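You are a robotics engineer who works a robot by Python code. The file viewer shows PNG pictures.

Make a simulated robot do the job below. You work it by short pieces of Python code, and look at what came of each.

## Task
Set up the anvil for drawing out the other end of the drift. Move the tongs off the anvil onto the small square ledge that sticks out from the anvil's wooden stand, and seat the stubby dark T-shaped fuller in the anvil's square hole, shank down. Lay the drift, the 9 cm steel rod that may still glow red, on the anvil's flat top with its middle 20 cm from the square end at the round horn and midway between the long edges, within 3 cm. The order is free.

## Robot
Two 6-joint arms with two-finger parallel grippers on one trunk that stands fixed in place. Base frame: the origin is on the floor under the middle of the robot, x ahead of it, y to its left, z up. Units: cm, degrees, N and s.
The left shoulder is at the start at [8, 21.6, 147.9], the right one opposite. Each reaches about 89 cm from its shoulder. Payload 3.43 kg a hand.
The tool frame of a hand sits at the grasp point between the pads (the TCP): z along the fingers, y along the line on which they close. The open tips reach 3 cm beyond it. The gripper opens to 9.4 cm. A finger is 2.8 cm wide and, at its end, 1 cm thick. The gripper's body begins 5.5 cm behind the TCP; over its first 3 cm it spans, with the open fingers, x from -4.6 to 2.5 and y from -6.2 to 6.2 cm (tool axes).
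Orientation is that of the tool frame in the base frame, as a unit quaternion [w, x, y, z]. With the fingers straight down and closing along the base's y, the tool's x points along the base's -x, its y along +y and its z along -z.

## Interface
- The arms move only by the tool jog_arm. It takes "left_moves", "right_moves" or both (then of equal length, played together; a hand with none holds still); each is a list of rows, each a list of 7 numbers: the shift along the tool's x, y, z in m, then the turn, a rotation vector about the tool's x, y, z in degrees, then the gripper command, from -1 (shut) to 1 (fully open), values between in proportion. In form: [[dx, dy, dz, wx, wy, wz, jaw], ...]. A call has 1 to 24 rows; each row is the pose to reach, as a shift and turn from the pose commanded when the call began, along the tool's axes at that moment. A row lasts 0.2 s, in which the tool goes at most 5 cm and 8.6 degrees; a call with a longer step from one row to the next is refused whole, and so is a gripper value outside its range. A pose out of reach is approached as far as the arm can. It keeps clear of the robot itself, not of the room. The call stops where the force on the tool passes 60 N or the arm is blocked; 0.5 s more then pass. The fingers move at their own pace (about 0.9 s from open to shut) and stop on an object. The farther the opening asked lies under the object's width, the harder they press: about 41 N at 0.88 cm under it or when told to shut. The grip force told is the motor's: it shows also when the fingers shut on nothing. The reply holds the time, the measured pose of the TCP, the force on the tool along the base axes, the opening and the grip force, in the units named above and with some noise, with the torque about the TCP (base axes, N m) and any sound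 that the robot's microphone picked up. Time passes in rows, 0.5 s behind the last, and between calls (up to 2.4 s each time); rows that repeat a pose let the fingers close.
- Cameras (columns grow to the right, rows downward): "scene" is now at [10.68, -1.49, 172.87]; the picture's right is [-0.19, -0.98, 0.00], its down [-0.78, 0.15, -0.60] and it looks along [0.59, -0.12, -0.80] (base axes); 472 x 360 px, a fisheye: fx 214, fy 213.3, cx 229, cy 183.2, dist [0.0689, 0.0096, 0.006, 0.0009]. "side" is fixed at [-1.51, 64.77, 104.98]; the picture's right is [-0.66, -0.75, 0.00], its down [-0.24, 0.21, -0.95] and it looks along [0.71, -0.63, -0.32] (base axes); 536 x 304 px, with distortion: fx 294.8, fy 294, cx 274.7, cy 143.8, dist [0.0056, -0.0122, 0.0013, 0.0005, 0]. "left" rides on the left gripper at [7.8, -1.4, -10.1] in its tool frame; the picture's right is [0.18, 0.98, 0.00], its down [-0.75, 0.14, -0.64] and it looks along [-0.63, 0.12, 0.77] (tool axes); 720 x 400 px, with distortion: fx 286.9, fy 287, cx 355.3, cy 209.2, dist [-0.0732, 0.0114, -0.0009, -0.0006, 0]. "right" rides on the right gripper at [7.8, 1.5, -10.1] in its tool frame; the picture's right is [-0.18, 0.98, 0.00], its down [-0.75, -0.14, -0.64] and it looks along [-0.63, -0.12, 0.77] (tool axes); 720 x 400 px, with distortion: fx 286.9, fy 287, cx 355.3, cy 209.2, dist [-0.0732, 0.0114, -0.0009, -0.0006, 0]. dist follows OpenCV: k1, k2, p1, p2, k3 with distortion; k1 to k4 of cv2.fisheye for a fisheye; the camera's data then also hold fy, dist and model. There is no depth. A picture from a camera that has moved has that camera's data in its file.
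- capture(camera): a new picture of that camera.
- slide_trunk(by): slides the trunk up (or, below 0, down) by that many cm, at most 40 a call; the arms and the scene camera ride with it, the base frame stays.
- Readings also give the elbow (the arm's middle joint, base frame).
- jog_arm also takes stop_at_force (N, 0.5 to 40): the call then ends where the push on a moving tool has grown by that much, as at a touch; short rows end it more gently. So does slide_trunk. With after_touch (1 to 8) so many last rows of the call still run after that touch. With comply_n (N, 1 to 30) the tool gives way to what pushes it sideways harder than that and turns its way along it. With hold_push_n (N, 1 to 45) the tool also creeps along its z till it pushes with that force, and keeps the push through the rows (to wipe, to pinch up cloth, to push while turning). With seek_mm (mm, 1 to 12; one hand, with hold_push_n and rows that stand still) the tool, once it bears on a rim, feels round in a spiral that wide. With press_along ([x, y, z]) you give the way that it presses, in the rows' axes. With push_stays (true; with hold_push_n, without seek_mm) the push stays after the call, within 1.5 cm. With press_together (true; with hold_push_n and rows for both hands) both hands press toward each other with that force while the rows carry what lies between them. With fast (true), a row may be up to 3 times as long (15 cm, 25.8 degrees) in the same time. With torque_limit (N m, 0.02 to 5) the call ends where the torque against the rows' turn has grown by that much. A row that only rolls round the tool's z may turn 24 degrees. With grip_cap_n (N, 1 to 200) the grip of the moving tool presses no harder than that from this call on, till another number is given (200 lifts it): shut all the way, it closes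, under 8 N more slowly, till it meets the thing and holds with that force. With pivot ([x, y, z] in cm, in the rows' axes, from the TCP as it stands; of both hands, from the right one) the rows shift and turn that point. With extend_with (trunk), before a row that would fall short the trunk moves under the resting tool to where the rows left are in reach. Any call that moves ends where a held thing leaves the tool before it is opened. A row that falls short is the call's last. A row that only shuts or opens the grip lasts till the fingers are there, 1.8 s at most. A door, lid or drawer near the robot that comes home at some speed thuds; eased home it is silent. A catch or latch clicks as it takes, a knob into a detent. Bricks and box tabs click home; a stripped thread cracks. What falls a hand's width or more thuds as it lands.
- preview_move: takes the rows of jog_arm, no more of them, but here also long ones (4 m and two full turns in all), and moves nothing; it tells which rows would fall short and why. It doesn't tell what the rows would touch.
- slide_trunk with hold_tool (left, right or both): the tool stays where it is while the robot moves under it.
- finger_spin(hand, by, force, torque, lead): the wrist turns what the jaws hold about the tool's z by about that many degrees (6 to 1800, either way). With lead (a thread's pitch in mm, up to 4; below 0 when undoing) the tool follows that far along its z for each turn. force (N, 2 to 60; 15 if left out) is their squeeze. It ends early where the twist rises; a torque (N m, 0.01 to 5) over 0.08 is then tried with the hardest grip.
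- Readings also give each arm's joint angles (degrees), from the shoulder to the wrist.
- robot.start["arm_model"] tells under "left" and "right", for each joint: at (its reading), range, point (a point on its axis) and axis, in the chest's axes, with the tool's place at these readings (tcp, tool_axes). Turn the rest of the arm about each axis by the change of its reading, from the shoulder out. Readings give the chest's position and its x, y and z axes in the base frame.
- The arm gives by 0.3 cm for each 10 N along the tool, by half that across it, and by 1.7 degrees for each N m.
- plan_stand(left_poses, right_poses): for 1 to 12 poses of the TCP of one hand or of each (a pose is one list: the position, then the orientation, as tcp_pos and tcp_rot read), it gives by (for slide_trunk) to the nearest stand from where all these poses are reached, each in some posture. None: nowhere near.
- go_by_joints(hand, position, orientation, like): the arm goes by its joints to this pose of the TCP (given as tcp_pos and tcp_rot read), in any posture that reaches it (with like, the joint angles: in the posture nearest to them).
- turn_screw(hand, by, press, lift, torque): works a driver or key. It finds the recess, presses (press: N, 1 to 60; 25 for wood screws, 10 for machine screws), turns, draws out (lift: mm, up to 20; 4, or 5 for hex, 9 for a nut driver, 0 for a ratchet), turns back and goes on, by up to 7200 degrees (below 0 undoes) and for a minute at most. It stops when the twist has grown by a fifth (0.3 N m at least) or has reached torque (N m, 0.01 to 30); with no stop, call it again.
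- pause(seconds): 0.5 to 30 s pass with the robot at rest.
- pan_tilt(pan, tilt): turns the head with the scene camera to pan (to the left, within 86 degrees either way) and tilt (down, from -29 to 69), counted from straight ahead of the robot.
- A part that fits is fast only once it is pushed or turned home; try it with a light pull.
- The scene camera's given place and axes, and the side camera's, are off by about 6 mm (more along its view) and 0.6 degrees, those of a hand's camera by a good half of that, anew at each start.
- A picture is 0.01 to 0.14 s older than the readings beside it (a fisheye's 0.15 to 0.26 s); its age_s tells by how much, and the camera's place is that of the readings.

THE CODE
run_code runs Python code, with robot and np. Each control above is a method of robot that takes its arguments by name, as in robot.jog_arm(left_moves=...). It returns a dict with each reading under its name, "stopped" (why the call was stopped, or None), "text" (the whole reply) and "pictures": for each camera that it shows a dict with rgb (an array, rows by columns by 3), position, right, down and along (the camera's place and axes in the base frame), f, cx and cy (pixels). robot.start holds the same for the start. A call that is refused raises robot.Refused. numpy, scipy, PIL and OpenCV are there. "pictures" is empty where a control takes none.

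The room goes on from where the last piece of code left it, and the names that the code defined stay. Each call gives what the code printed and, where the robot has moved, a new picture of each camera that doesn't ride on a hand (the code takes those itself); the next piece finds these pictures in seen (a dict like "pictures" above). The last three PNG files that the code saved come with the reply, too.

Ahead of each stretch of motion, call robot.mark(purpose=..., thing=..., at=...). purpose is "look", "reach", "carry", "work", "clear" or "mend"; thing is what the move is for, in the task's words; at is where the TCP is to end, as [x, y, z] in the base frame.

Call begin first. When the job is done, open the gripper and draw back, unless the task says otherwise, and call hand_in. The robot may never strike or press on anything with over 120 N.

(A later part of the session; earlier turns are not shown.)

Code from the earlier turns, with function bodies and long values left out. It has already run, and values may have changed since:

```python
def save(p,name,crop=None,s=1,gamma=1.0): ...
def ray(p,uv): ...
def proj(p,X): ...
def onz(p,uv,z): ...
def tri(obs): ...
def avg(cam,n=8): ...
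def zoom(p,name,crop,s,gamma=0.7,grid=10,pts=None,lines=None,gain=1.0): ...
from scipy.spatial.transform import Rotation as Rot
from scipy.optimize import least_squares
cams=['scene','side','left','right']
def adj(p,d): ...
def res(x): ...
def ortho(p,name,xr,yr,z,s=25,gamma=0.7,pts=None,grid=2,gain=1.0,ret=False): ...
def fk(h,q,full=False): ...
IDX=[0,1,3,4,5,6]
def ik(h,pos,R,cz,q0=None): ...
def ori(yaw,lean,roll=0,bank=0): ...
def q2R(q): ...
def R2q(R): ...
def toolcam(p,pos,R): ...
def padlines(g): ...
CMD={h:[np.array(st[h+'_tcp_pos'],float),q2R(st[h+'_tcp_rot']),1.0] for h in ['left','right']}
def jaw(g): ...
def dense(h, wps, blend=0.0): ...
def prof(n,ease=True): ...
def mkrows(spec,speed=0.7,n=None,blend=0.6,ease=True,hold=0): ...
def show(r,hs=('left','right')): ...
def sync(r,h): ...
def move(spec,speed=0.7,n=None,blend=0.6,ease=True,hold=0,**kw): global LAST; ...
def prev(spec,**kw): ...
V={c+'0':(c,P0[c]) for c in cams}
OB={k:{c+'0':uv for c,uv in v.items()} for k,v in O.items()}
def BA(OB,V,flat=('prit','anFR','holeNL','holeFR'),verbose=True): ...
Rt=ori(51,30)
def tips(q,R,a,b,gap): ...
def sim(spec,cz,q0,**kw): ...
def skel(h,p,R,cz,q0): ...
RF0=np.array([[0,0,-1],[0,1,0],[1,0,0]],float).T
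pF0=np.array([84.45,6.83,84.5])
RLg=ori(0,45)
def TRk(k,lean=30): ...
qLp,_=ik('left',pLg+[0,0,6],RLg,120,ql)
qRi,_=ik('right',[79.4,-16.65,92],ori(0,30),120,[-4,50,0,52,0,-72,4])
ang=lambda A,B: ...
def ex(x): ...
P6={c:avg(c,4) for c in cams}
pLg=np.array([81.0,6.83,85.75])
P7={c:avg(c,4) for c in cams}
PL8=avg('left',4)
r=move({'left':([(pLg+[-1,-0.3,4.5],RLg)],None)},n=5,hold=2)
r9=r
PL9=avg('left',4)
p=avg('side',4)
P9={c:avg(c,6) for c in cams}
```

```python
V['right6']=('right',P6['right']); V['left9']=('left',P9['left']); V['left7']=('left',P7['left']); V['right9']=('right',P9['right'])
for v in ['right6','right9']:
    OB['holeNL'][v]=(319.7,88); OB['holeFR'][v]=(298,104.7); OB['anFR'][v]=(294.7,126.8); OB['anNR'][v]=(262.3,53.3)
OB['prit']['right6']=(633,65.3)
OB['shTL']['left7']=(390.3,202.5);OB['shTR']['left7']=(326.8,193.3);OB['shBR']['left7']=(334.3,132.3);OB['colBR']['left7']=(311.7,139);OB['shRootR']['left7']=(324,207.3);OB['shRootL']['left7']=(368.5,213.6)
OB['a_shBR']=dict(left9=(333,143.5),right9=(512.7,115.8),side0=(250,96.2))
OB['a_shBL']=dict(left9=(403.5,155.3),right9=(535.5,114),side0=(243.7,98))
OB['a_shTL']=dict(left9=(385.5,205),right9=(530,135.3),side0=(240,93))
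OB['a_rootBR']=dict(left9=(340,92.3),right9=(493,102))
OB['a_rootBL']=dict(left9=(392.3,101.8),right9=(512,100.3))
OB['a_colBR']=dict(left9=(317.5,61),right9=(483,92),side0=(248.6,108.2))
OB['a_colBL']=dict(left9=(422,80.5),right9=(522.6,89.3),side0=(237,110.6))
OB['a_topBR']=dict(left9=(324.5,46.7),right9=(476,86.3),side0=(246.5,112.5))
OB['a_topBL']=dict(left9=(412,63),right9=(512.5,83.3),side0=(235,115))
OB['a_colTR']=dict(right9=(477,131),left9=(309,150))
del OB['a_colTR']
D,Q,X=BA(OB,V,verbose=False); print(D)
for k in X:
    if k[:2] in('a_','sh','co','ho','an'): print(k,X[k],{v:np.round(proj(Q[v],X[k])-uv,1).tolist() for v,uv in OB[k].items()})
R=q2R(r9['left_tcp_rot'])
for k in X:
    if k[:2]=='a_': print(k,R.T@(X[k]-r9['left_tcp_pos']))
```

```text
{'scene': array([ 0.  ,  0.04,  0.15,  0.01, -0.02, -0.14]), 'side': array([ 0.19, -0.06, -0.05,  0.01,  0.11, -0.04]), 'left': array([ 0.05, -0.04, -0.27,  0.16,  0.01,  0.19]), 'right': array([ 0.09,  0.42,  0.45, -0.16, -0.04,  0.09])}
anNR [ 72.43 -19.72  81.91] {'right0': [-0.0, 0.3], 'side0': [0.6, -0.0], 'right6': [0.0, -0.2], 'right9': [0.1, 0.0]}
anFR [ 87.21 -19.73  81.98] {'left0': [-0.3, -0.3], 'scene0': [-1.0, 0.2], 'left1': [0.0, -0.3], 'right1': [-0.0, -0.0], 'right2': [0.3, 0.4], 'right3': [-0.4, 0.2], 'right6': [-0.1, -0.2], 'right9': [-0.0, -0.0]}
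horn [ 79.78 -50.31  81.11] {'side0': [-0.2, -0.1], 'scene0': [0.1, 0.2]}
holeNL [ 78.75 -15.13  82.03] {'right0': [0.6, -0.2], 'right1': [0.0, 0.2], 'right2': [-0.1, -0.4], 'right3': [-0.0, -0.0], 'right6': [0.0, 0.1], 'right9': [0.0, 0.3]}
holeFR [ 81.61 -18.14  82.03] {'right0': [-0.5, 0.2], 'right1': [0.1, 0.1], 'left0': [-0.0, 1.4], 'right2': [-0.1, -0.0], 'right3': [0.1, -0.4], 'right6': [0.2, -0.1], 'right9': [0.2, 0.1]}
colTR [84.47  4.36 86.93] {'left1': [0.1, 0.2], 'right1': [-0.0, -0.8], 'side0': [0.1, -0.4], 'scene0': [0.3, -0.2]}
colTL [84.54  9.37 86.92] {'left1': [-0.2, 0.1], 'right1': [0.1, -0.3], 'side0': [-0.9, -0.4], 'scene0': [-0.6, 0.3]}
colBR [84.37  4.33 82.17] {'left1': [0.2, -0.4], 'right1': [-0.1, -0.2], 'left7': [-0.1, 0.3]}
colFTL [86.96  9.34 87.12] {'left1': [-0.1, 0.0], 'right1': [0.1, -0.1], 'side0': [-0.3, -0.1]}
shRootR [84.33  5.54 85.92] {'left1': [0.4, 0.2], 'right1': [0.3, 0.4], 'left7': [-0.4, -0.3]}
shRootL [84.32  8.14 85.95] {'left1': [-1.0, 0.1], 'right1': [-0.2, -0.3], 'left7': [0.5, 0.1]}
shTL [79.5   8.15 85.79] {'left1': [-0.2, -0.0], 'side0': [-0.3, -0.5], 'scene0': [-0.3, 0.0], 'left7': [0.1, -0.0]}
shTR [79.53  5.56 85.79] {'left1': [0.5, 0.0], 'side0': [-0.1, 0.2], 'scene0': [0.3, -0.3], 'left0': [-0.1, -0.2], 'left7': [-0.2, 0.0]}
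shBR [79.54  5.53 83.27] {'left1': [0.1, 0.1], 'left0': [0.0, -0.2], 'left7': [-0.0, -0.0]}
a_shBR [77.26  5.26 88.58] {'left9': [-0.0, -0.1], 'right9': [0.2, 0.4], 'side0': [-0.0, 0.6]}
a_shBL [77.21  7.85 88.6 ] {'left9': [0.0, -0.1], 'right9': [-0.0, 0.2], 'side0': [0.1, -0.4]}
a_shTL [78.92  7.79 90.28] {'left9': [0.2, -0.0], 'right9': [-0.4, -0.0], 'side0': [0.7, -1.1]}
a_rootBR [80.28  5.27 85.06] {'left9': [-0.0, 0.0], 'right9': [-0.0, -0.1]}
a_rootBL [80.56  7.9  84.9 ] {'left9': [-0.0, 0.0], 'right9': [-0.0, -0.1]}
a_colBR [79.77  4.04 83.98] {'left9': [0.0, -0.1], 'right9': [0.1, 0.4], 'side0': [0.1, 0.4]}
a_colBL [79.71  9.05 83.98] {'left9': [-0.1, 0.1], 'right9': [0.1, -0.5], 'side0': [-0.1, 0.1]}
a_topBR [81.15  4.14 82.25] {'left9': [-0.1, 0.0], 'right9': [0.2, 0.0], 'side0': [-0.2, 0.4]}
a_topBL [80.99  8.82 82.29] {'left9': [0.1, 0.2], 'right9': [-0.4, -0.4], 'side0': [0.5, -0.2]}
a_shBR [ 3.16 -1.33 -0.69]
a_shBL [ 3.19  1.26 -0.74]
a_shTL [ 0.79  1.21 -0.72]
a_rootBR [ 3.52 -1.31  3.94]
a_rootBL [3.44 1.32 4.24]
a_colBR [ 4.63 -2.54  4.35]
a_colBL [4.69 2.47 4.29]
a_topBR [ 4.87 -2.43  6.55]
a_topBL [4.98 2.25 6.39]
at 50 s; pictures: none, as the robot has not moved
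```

```python
pc=CMD['left'][0].copy()
edge=np.array([81.15,pc[1],82.15]); off=RLg@np.array([1.3,0,-0.35]); rel=pc+off-edge
wp=[]
for a in [10,20,30,40,48.5]:
    wp.append((edge+Rot.from_euler('y',-a,degrees=True).apply(rel)-off+[0.4*a/48,0,0],RLg)); print(wp[-1][0])
robot.mark(purpose='mend',thing='fuller',at=wp[-1][0].tolist())
r=move({'left':(wp,None)},n=10,blend=0.1,stop_at_force=30)
P10={c:avg(c,4) for c in cams}; r10=r
zoom(P10['left'],'a.png',(270,90,440,260),5,gamma=0.5,grid=10)
zoom(P10['right'],'b.png',(450,40,600,170),7,gamma=0.5,grid=10)
zoom(P10['side'],'c.png',(215,75,295,135),12,gamma=0.5,grid=5)
```

```text
[78.83  6.53 89.73]
[77.77  6.53 89.01]
[76.85  6.53 88.1 ]
[76.1   6.53 87.02]
[75.62  6.53 86.01]
t 52.8 stopped None chest [-0.1, -0.05, 120.24]
left [75.52, 6.6, 86.32] err [-0.1   0.07  0.31] [-0.02 -0.54 -0.26] F [-3.6, -0.3, 1.0] T [0.01, -0.16, 0.01] gap 3.13 grip 40.5 q [-15.7, 35.2, 0.0, 75.8, -11.9, -67.0, 15.7]
["left joints allow a turn about the tool's z of: [180.0, -150.0]"]
at 53 s; pictures: scene, side, a.png, b.png, c.png
```

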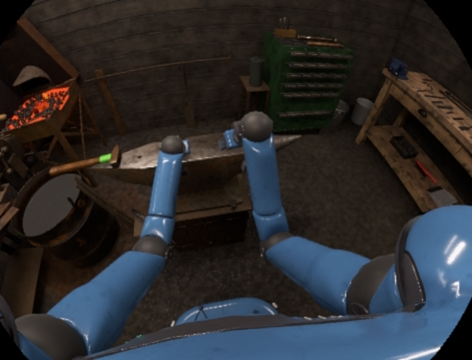

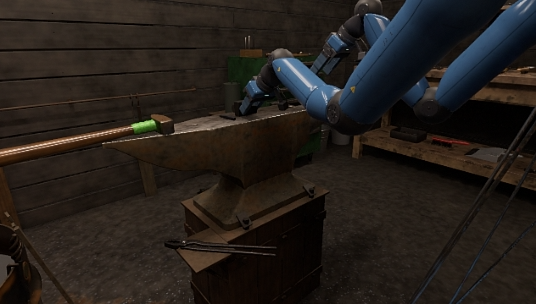

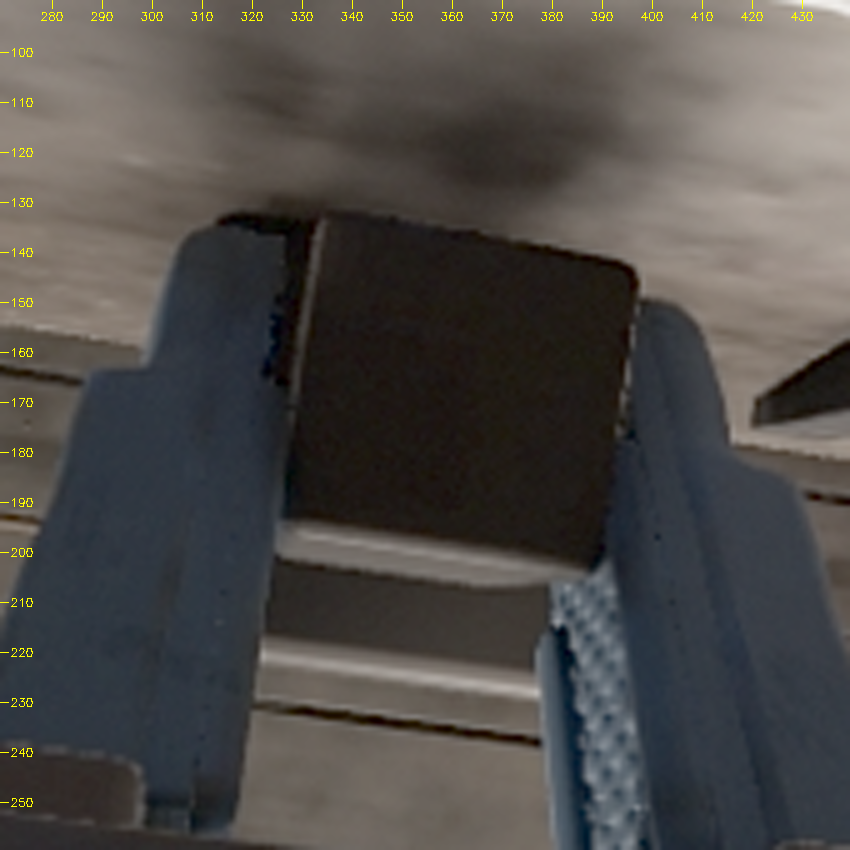

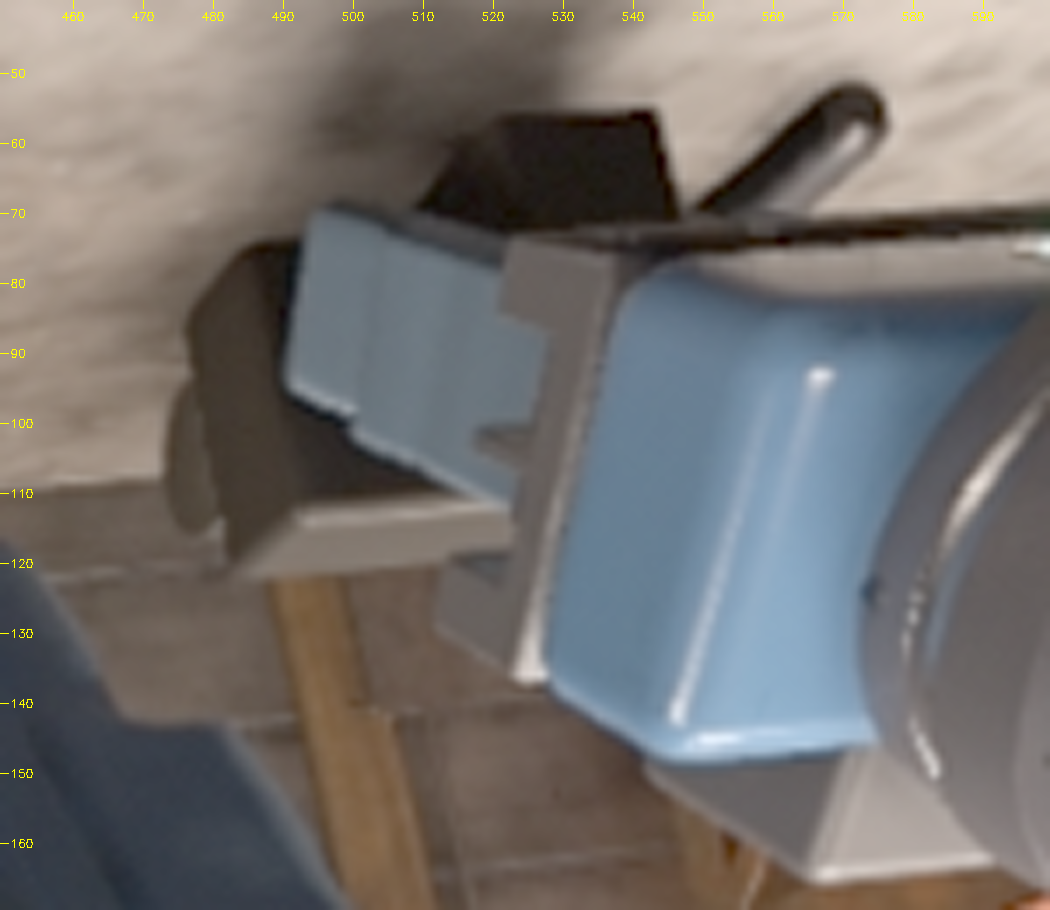

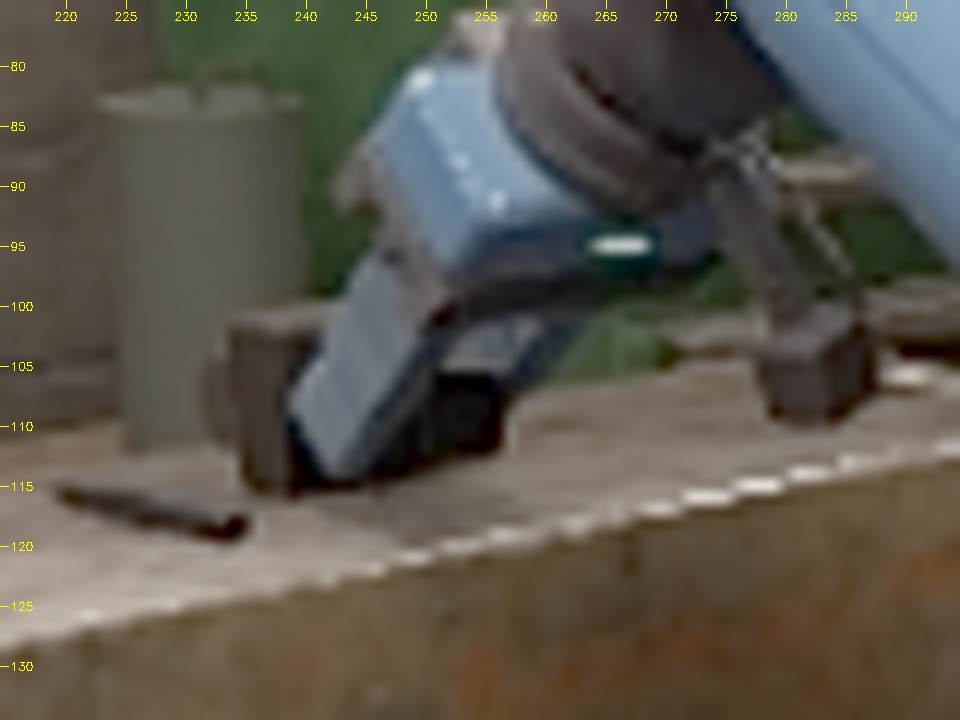

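```python
pe=CMD['left'][0]+[-0.1,0,-0.5]
rows=mkrows({'left':([(pe,RLg)],None)},n=2,hold=1)['left_moves']
rows.append(rows[-1][:6]+[jaw(7.2)])
r=robot.jog_arm(left_moves=rows); CMD['left'][0]=pe; CMD['left'][2]=jaw(7.2); show(r,['left']); LAST=r
P11={c:avg(c,4) for c in cams}; r11=r
zoom(P11['left'],'a.png',(270,100,440,270),5,gamma=0.5,grid=10)
zoom(P11['right'],'b.png',(450,40,600,170),7,gamma=0.5,grid=10)
zoom(P11['side'],'c.png',(215,75,295,135),12,gamma=0.5,grid=5)
```

```text
t 54.5 stopped None chest [-0.07, -0.03, 120.24]
left [75.56, 6.58, 85.55] err [0.04 0.05 0.04] [0.06 0.08 0.15] F [-0.3, 0.7, -0.2] T [-0.01, 0.01, -0.01] gap 7.22 grip 0.0 q [-15.8, 35.4, 0.0, 74.5, -12.3, -66.6, 16.5]
["left joints allow a turn about the tool's z of: [180.0, -150.0]"]
at 55 s; pictures: scene, side, a.png, b.png, c.png
```

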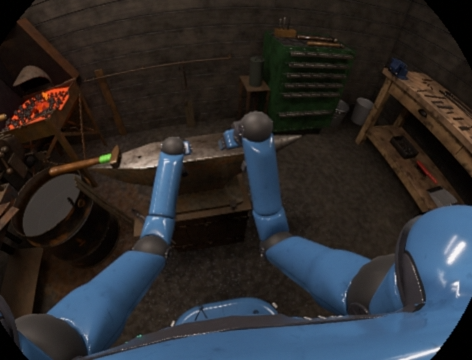

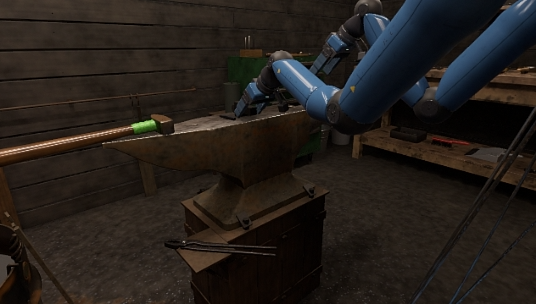

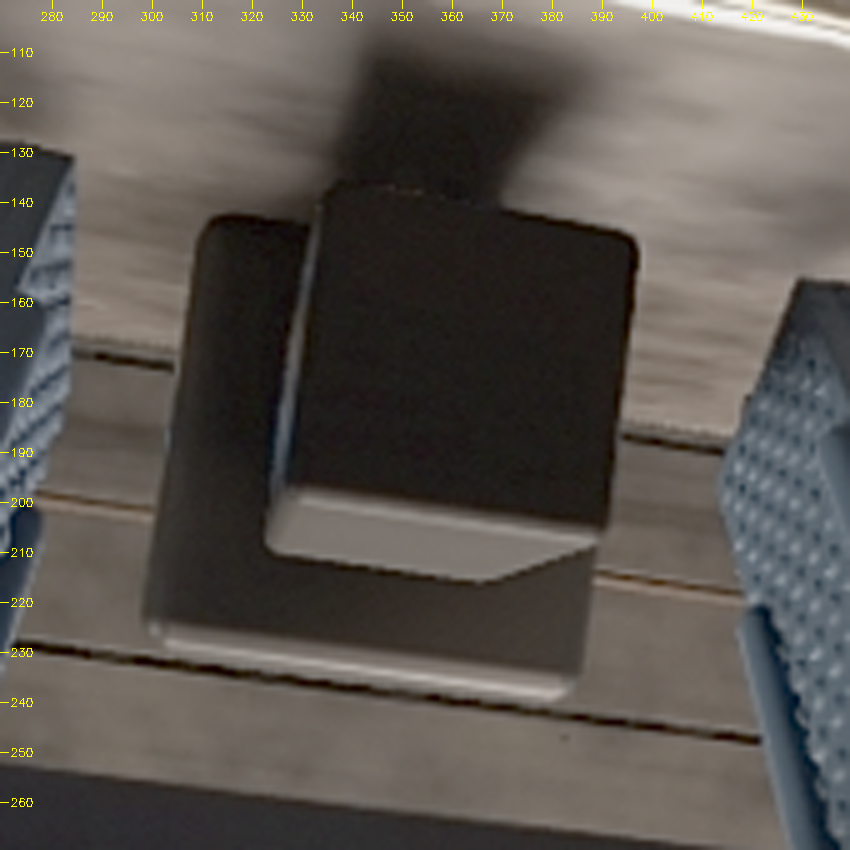

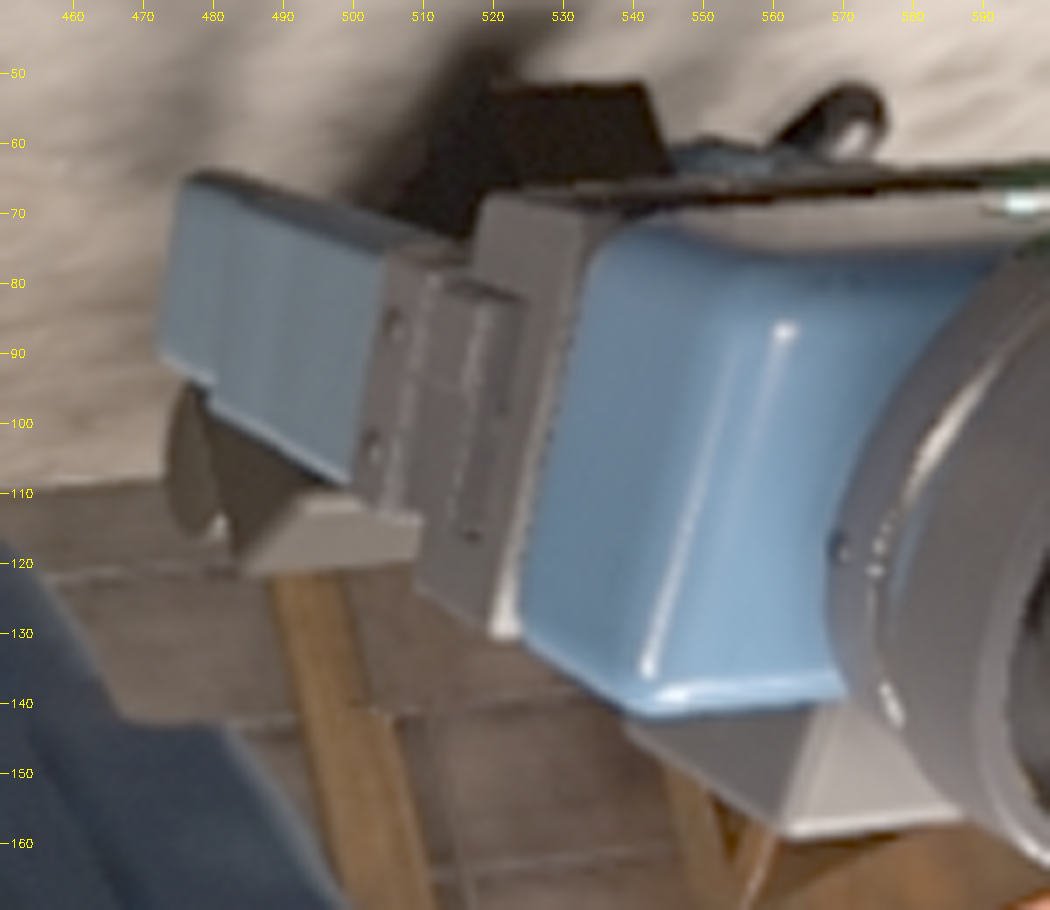

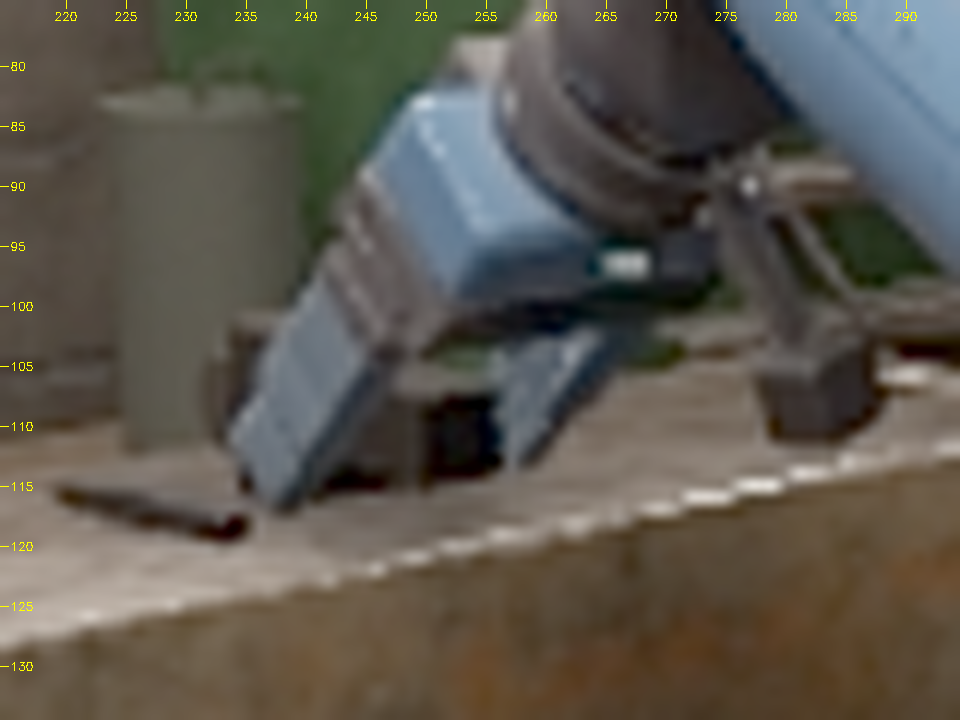

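```python
Q11={c:adj(P11[c],D[c]) for c in cams}
for nm,ob in dict(shBL=dict(left=(398,146),right=(541.3,51),side=(249.6,114.2)),shBR=dict(left=(334.3,135.3),right=(519.7,51.7),side=(256.3,112.5)),colTR=dict(left=(298,224),right=(492.3,110.7))).items():
    print(nm,*tri([(Q11[c],uv) for c,uv in ob.items()]))
R=q2R(r11['left_tcp_rot']);tl=toolcam(Q11['left'],r11['left_tcp_pos'],R)
def ony(p,uv,y):
    d=ray(p,uv);return p['position']+d*(y-p['position'][1])/d[1]
for nm,a,b,gp in [('tip',(284.5,130.7),(429.5,155),7.5),('rail+',(281,158),(429,185),6.75),('rail-',(278.5,201),(417.5,222),6.75)]:
    print(nm,*tips(tl,np.eye(3),a,b,gp))
pF0=np.array([78.9,6.58,84.52]); pLg=np.array([pF0[0]+2.25,6.56,85.55]); TL=(RF0.T@(pLg-pF0),RF0.T@RLg)
def TRk(k,lean=35):
    Z=Rot.from_euler('z',90*k,degrees=True).as_matrix(); return Z@np.array([-0.45,0,3.85]),Z@ori(0,lean)
lo=np.array([-100,-30,35,-120,-106,-160]);hi=np.array([100,115,138,120,-28,160])
HS={}
for k in [1,3]:
  for ln in [28,35]:
    TR=TRk(k,ln)
    def f(x):
        pl,Rl_=fk('left',ex(x[:6]));pr,Rr=fk('right',ex(x[6:]))
        RF=Rl_@TL[1].T;pF=pl-RF@TL[0]
        return np.r_[30*(pF+RF@TR[0]-pr),1500*Rot.from_matrix(RF@TR[1]@Rr.T).as_rotvec(),0.5*(x[:6]-qLp[IDX]),0.5*(x[6:]-qRi[IDX]),np.degrees(Rot.from_matrix(Rl_@RLg.T).as_rotvec()),np.degrees(Rot.from_matrix(Rr@ori(0,ln).T).as_rotvec()),30*max(0,-24-pF[2]),100*(RF@TR[1]@ori(0,ln).T)[2,0]]
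    s=least_squares(f,np.r_[qLp[IDX],qRi[IDX]],bounds=(np.r_[lo,lo],np.r_[hi,hi]),max_nfev=80)
    pl,Rl_=fk('left',ex(s.x[:6]));RFh=Rl_@TL[1].T;pFh=pl-RFh@TL[0]+[0,0,120.2]; HS[k,ln]=(pFh,RFh,s.x)
    print(k,ln,round(s.cost),np.round(s.x),pFh,RFh[:,2],'up in F',RFh[2],round(ang(Rl_,RLg)),round(ang(RFh@TR[1],ori(0,ln))))
```

```text
shBL [74.09  7.93 83.4 ] [[-0.3, 3.8], [-0.1, 0.0], [0.1, 0.5]]
shBR [73.79  5.32 83.58] [[0.8, 5.5], [-0.3, 0.3], [0.3, 0.6]]
colTR [79.07  4.08 86.94] [[0.8, 1.5], [-0.6, -0.6]]
tip [ 1.29 -3.74  3.06] [1.32 3.76 3.07]
rail+ [ 1.16 -3.44  0.69] [1.03 3.31 0.61]
rail- [-0.88 -3.42  0.24] [-0.93  3.33  0.2 ]
1 28 5425 [  -4.   33.   98.   52.  -61.  -30.   -6.   74.   35.   55. -106.   -3.] [ 69.69   3.22 105.9 ] [ 0.57 -0.52  0.64] up in F [-0.76 -0.1   0.64] 60 63
1 35 5208 [ -10.   37.   96.   44.  -57.  -24.   -2.   77.   35.   56. -106.   -5.] [ 71.29  -0.97 109.  ] [ 0.59 -0.47  0.65] up in F [-0.75 -0.12  0.65] 59 64
3 28 7706 [ -30.   45.   40. -112. -102.   87.  -39.   71.   35.  -34. -106.   41.] [65.74 10.3  96.15] [0.17 0.35 0.92] up in F [-0.38  0.06  0.92] 94 28
3 35 7126 [ -32.   47.   41. -104. -101.   84.  -39.   69.   35.  -42. -106.   37.] [66.12  7.33 96.17] [0.25 0.45 0.86] up in F [-0.5   0.09  0.86] 87 36
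at 55 s; pictures: none, as the robot has not moved
```

```python
pF0=np.array([78.95,6.6,84.52]); pLg=np.array([pF0[0]+2.1,6.56,85.55]); TL=(RF0.T@(pLg-pF0),RF0.T@RLg)
robot.mark(purpose='mend',thing='fuller',at=pLg.tolist())
rows=mkrows({'left':([(pLg,RLg)],None)},n=6,hold=1)['left_moves']
rows.append(rows[-1][:6]+[-1.0])
r=robot.jog_arm(left_moves=rows); CMD['left'][0]=pLg.copy(); CMD['left'][2]=-1.0; show(r,['left']); r12=r
assert not r['stopped']
PL12=avg('left',4); zoom(PL12,'a.png',(240,80,480,280),4,gamma=0.55,grid=20)
robot.mark(purpose='carry',thing='fuller',at=[70,1,102])
r=move({'left':([(pLg+[-0.8,-0.3,3.5],RLg)],None)},n=4,hold=2); r13=r
P13={c:avg(c,4) for c in cams}; zoom(P13['left'],'b.png',(240,80,480,280),4,gamma=0.55,grid=20)
zoom(P13['side'],'c.png',(215,65,295,125),12,gamma=0.5,grid=5)
```

```text
t 57.5 stopped None chest [-0.08, -0.04, 120.24]
left [81.04, 6.67, 85.5] err [-0.01  0.11 -0.05] [-0.02 -0.18 -0.26] F [-0.1, 1.2, 1.0] T [-0.01, 0.07, 0.02] gap 5.64 grip 40.7 q [-14.4, 45.6, 0.0, 55.7, -11.9, -57.6, 16.6]
["left joints allow a turn about the tool's z of: [190.0, -150.0]"]
t 59.5 stopped None chest [-0.09, -0.04, 120.24]
left [80.31, 6.37, 89.18] err [0.06 0.11 0.13] [0.11 0.18 0.04] F [-0.3, 0.9, 1.1] T [0.02, -0.03, 0.03] gap 5.18 grip 40.9 q [-14.8, 45.4, 0.0, 62.4, -11.5, -64.3, 15.4]
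["left joints allow a turn about the tool's z of: [180.0, -150.0]"]
at 60 s; pictures: scene, side, a.png, b.png, c.png
```

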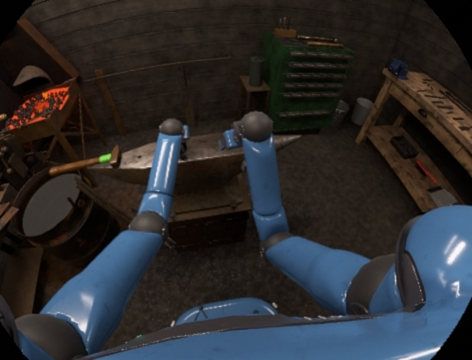

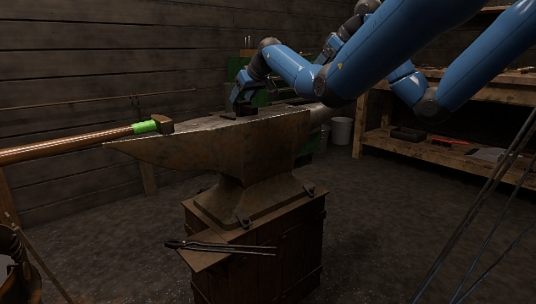

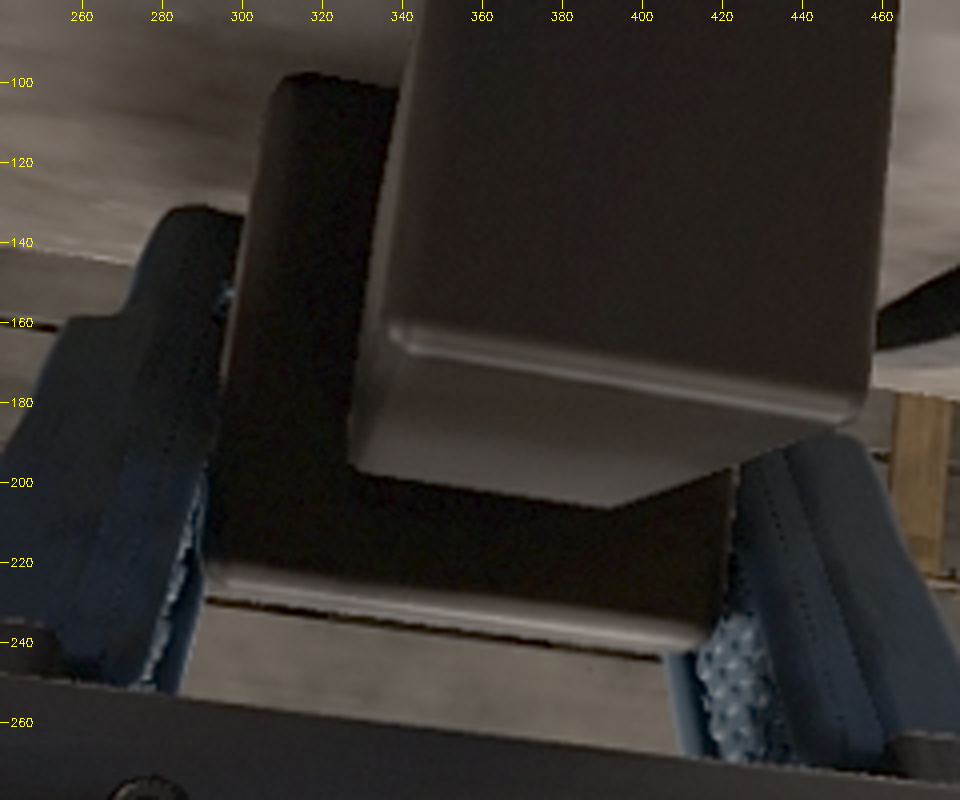

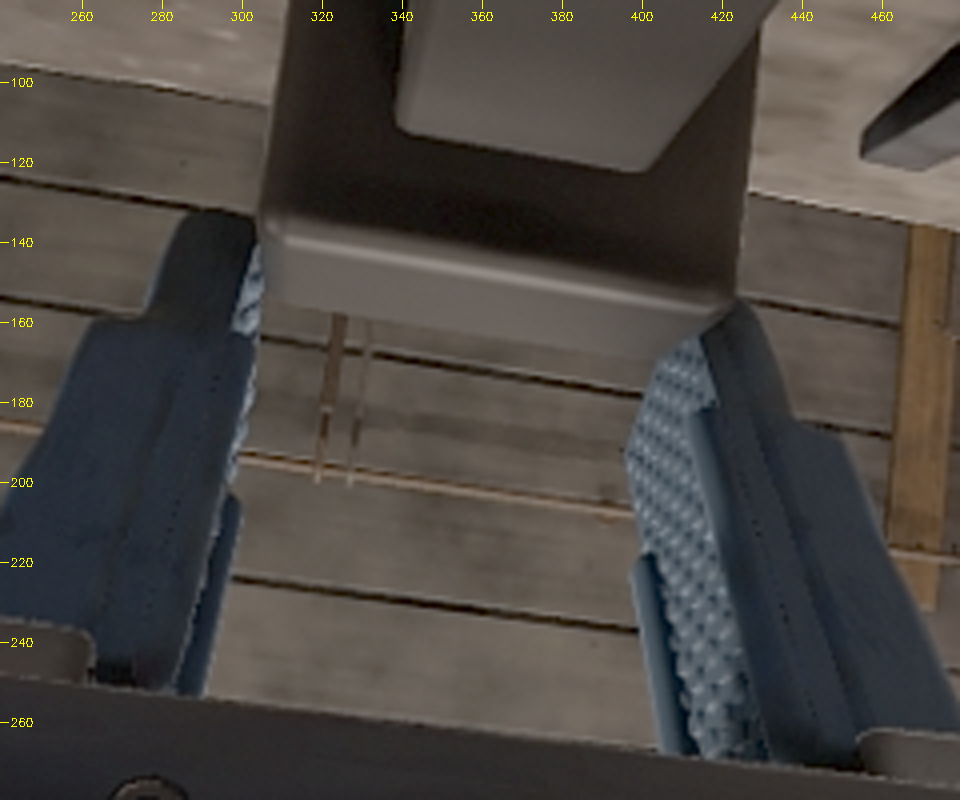

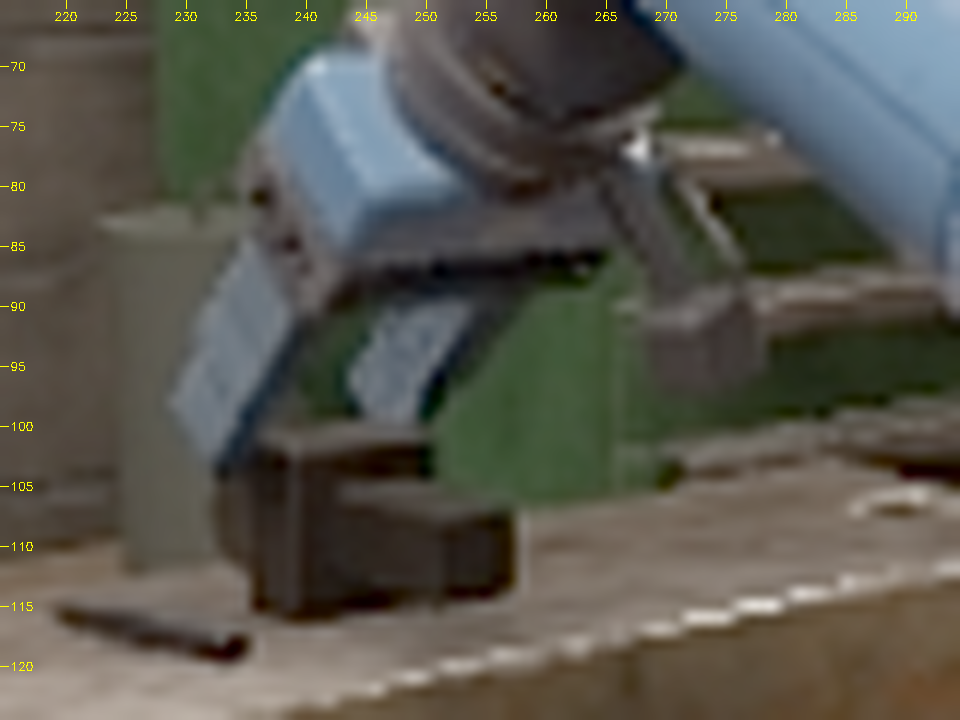

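```python
print(r13['text'])
zoom(P13['left'],'a.png',(250,0,520,280),4,gamma=0.5,grid=10)
zoom(P13['right'],'b.png',(450,35,600,170),8,gamma=0.5,grid=10)
zoom(PL12,'c.png',(200,0,540,290),3.6,gamma=0.5,grid=20)
```

```text
time_s: 59.5
left_tcp_pos: [80.31, 6.37, 89.18]
left_tcp_rot: [0.381, 0.0, 0.924, 0.001]
left_force: [-0.3, 0.9, 1.1]
left_mean force: [-0.17, 0.27, -0.08]
left_torque: [0.02, -0.03, 0.03]
left_finger_gap: 5.18
left_grip_force: 40.9
left_joint angles: [-14.8, 45.4, 0.0, 62.4, -11.5, -64.3, 15.4]
left_elbow: [35.72, 14.5, 97.41]
right_tcp_pos: [61.61, -13.15, 98.75]
right_tcp_rot: [0.341, -0.067, 0.937, 0.025]
right_force: [-0.1, 0.3, 1.1]
right_mean force: [-0.02, 0.17, 0.09]
right_torque: [0.01, -0.01, 0.02]
right_finger_gap: 7.39
right_grip_force: 0.1
right_joint angles: [-9.1, 28.3, 0.0, 118.3, -0.6, -106.6, 0.5]
right_elbow: [28.13, -18.17, 90.0]
left joints allow a turn about the tool's z of: [180.0, -150.0]
trunk travel left (down, up): [-53.5, 30.5]
chest position: [-0.09, -0.04, 120.24]
chest axes: [[1.0, 0.0, 0.0], [0.0, 1.0, 0.0], [0.0, 0.0, 1.0]]
head pan, tilt: [-11.1, 52.9]
at 60 s; pictures: a.png, b.png, c.png
```

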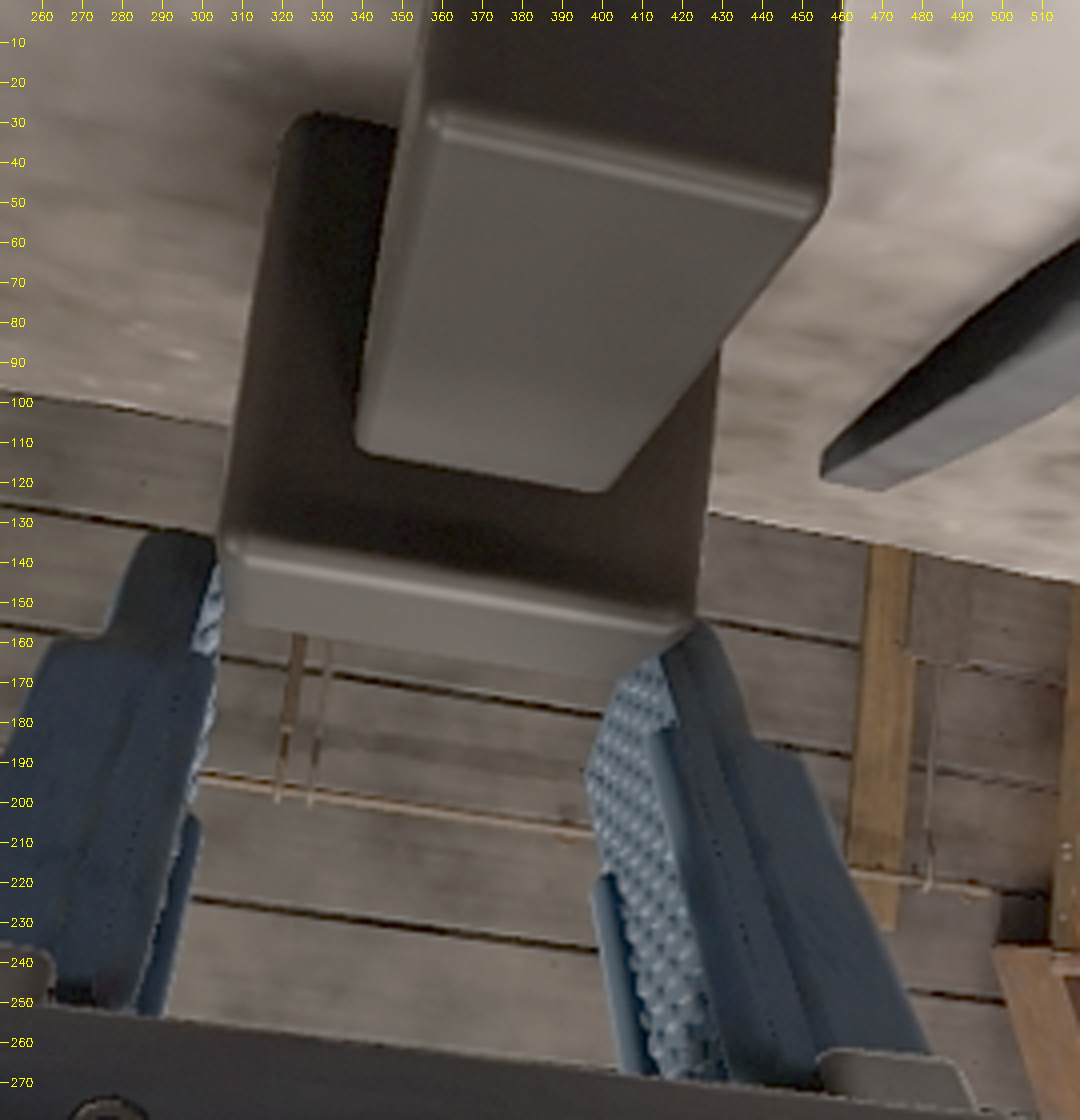

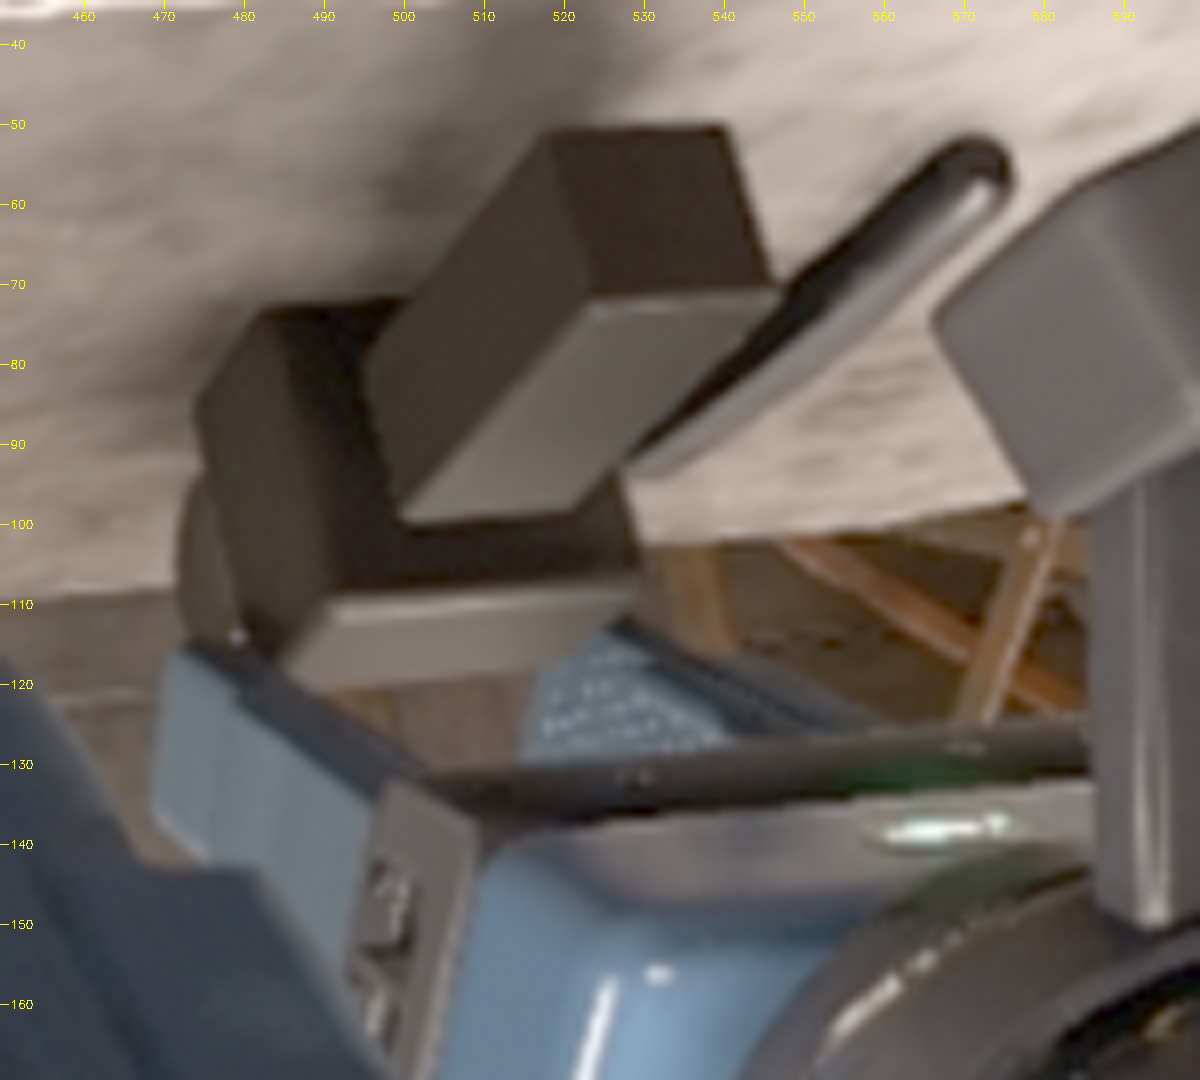

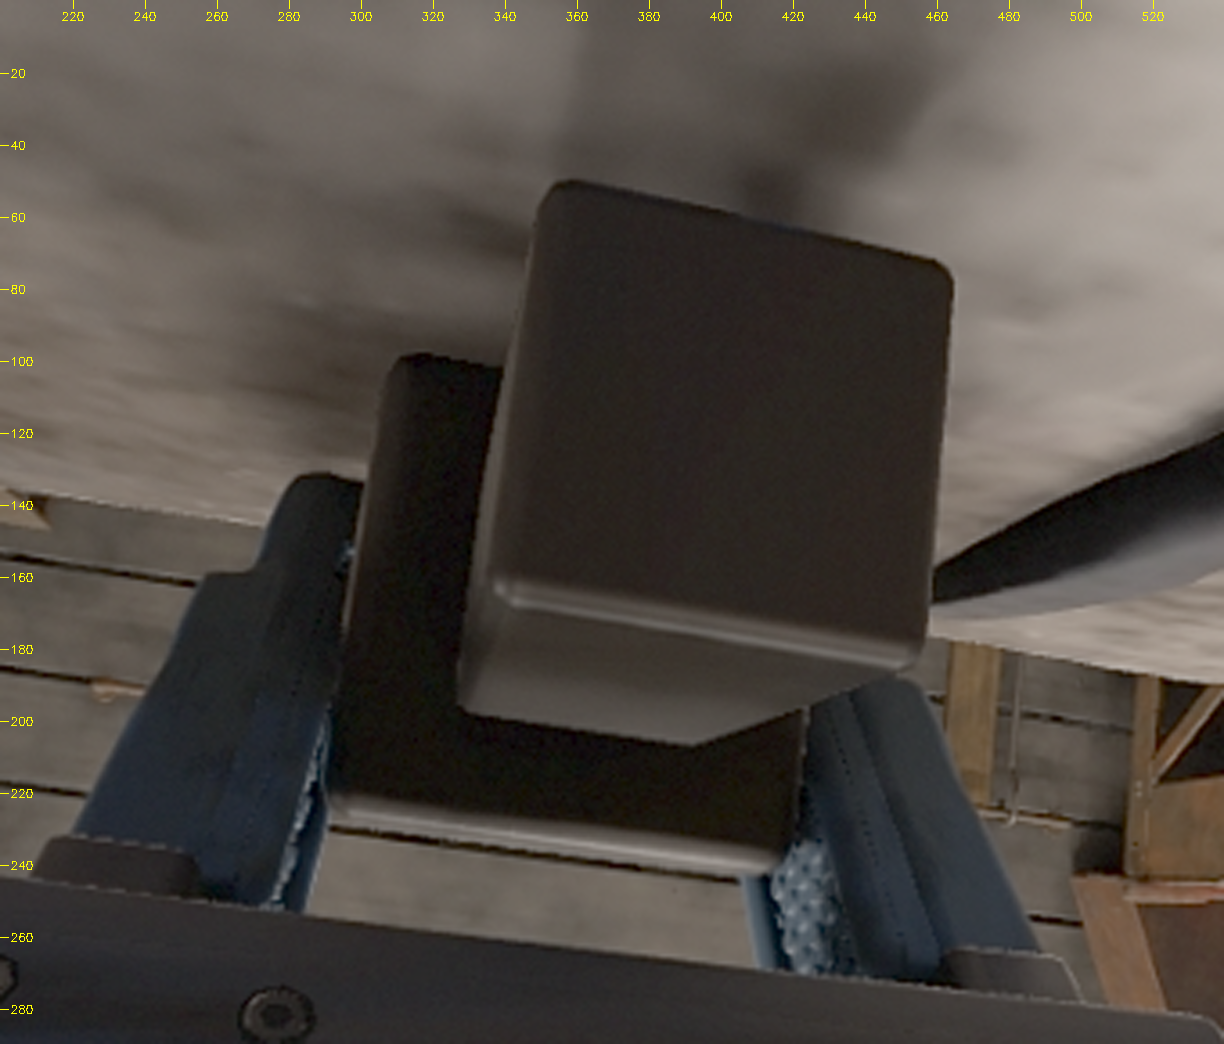

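```python
Q13={c:adj(P13[c],D[c]) for c in cams}; q12=adj(PL12,D['left'])
def onx(p,uv,x):
    d=ray(p,uv);return p['position']+d*(x-p['position'][0])/d[0]
for nm,ob in dict(shTR=dict(left=(353,24),right=(522.7,71.3)),shTL=dict(left=(457.5,47),right=(547.3,70)),colTR=dict(left=(304,131),right=(490,108.5)),colTL=dict(left=(423.5,152),right=(529.7,105.3)),colBR=dict(left=(321,26),right=(482,73.3)),rootR=dict(left=(338,112),right=(499.3,100)),rootL=dict(left=(401,123),right=(521.5,98.3)),fTR=dict(left=(306,155),right=(484,120.5)),fTL=dict(left=(404,169),right=(518.5,118.5))).items():
    print(nm,*tri([(Q13[c],uv) for c,uv in ob.items()]))
print('head',onx(q12,(297,160),79.15),onx(q12,(422.8,220),79.15))
print('shank',onx(q12,(340.3,105),74.25),onx(q12,(461,125),74.25),onx(q12,(410,60.5),74.25),onx(q12,(400,174),74.1))
print('head13',onx(Q13['left'],(311.7,80),79.0),onx(Q13['left'],(427.5,110),79.0))
q4=adj(V['right4'][1],D['right'])
for a,b in [((300,116),(387,110)),((311,137),(388.3,126)),((320,154),(389,143))]:
    A,B=onz(q4,a,86.3),onz(q4,b,86.3); print('reins',Rt.T@(A-[78.43,-15.05,89.14]),Rt.T@(B-[78.43,-15.05,89.14]))
zoom(P11['left'],'a.png',(395,140,505,280),7,gamma=0.6,grid=10)
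zoom(P6['right'],'b.png',(210,135,310,275),7,gamma=0.6,grid=10)
```

```text
shTR [73.58  4.92 85.91] [[-0.0, 0.2], [-0.0, -0.0]]
shTL [73.5   7.46 85.99] [[-0.4, 0.8], [0.0, -0.2]]
colTR [78.66  3.69 86.9 ] [[0.1, 0.8], [-0.1, -0.2]]
colTL [78.97  8.73 86.81] [[0.0, 0.1], [-0.0, 0.0]]
colBR [78.46  3.7  82.43] [[-0.4, 2.0], [0.1, -0.7]]
rootR [78.46  4.91 86.01] [[0.0, 1.8], [-0.1, -0.6]]
rootL [78.26  7.45 86.12] [[0.0, 2.4], [-0.2, -0.8]]
fTR [80.63  3.75 87.34] [[0.2, 1.2], [-0.2, -0.4]]
fTL [81.5   8.69 87.07] [[0.5, 1.7], [-0.4, -0.6]]
head [79.15  3.92 84.57] [79.15  9.16 86.19]
shank [74.25  5.2  84.37] [74.25  8.05 84.3 ] [74.25  6.66 82.96] [74.1   6.68 85.74]
head13 [79.    3.63 84.49] [79.    8.74 84.88]
reins [ 2.93 -1.67  1.59] [2.38 1.96 1.91]
reins [ 1.56 -1.68  2.38] [1.39 1.95 2.48]
reins [ 0.2  -1.68  3.16] [0.15 1.91 3.19]
at 60 s; pictures: a.png, b.png
```

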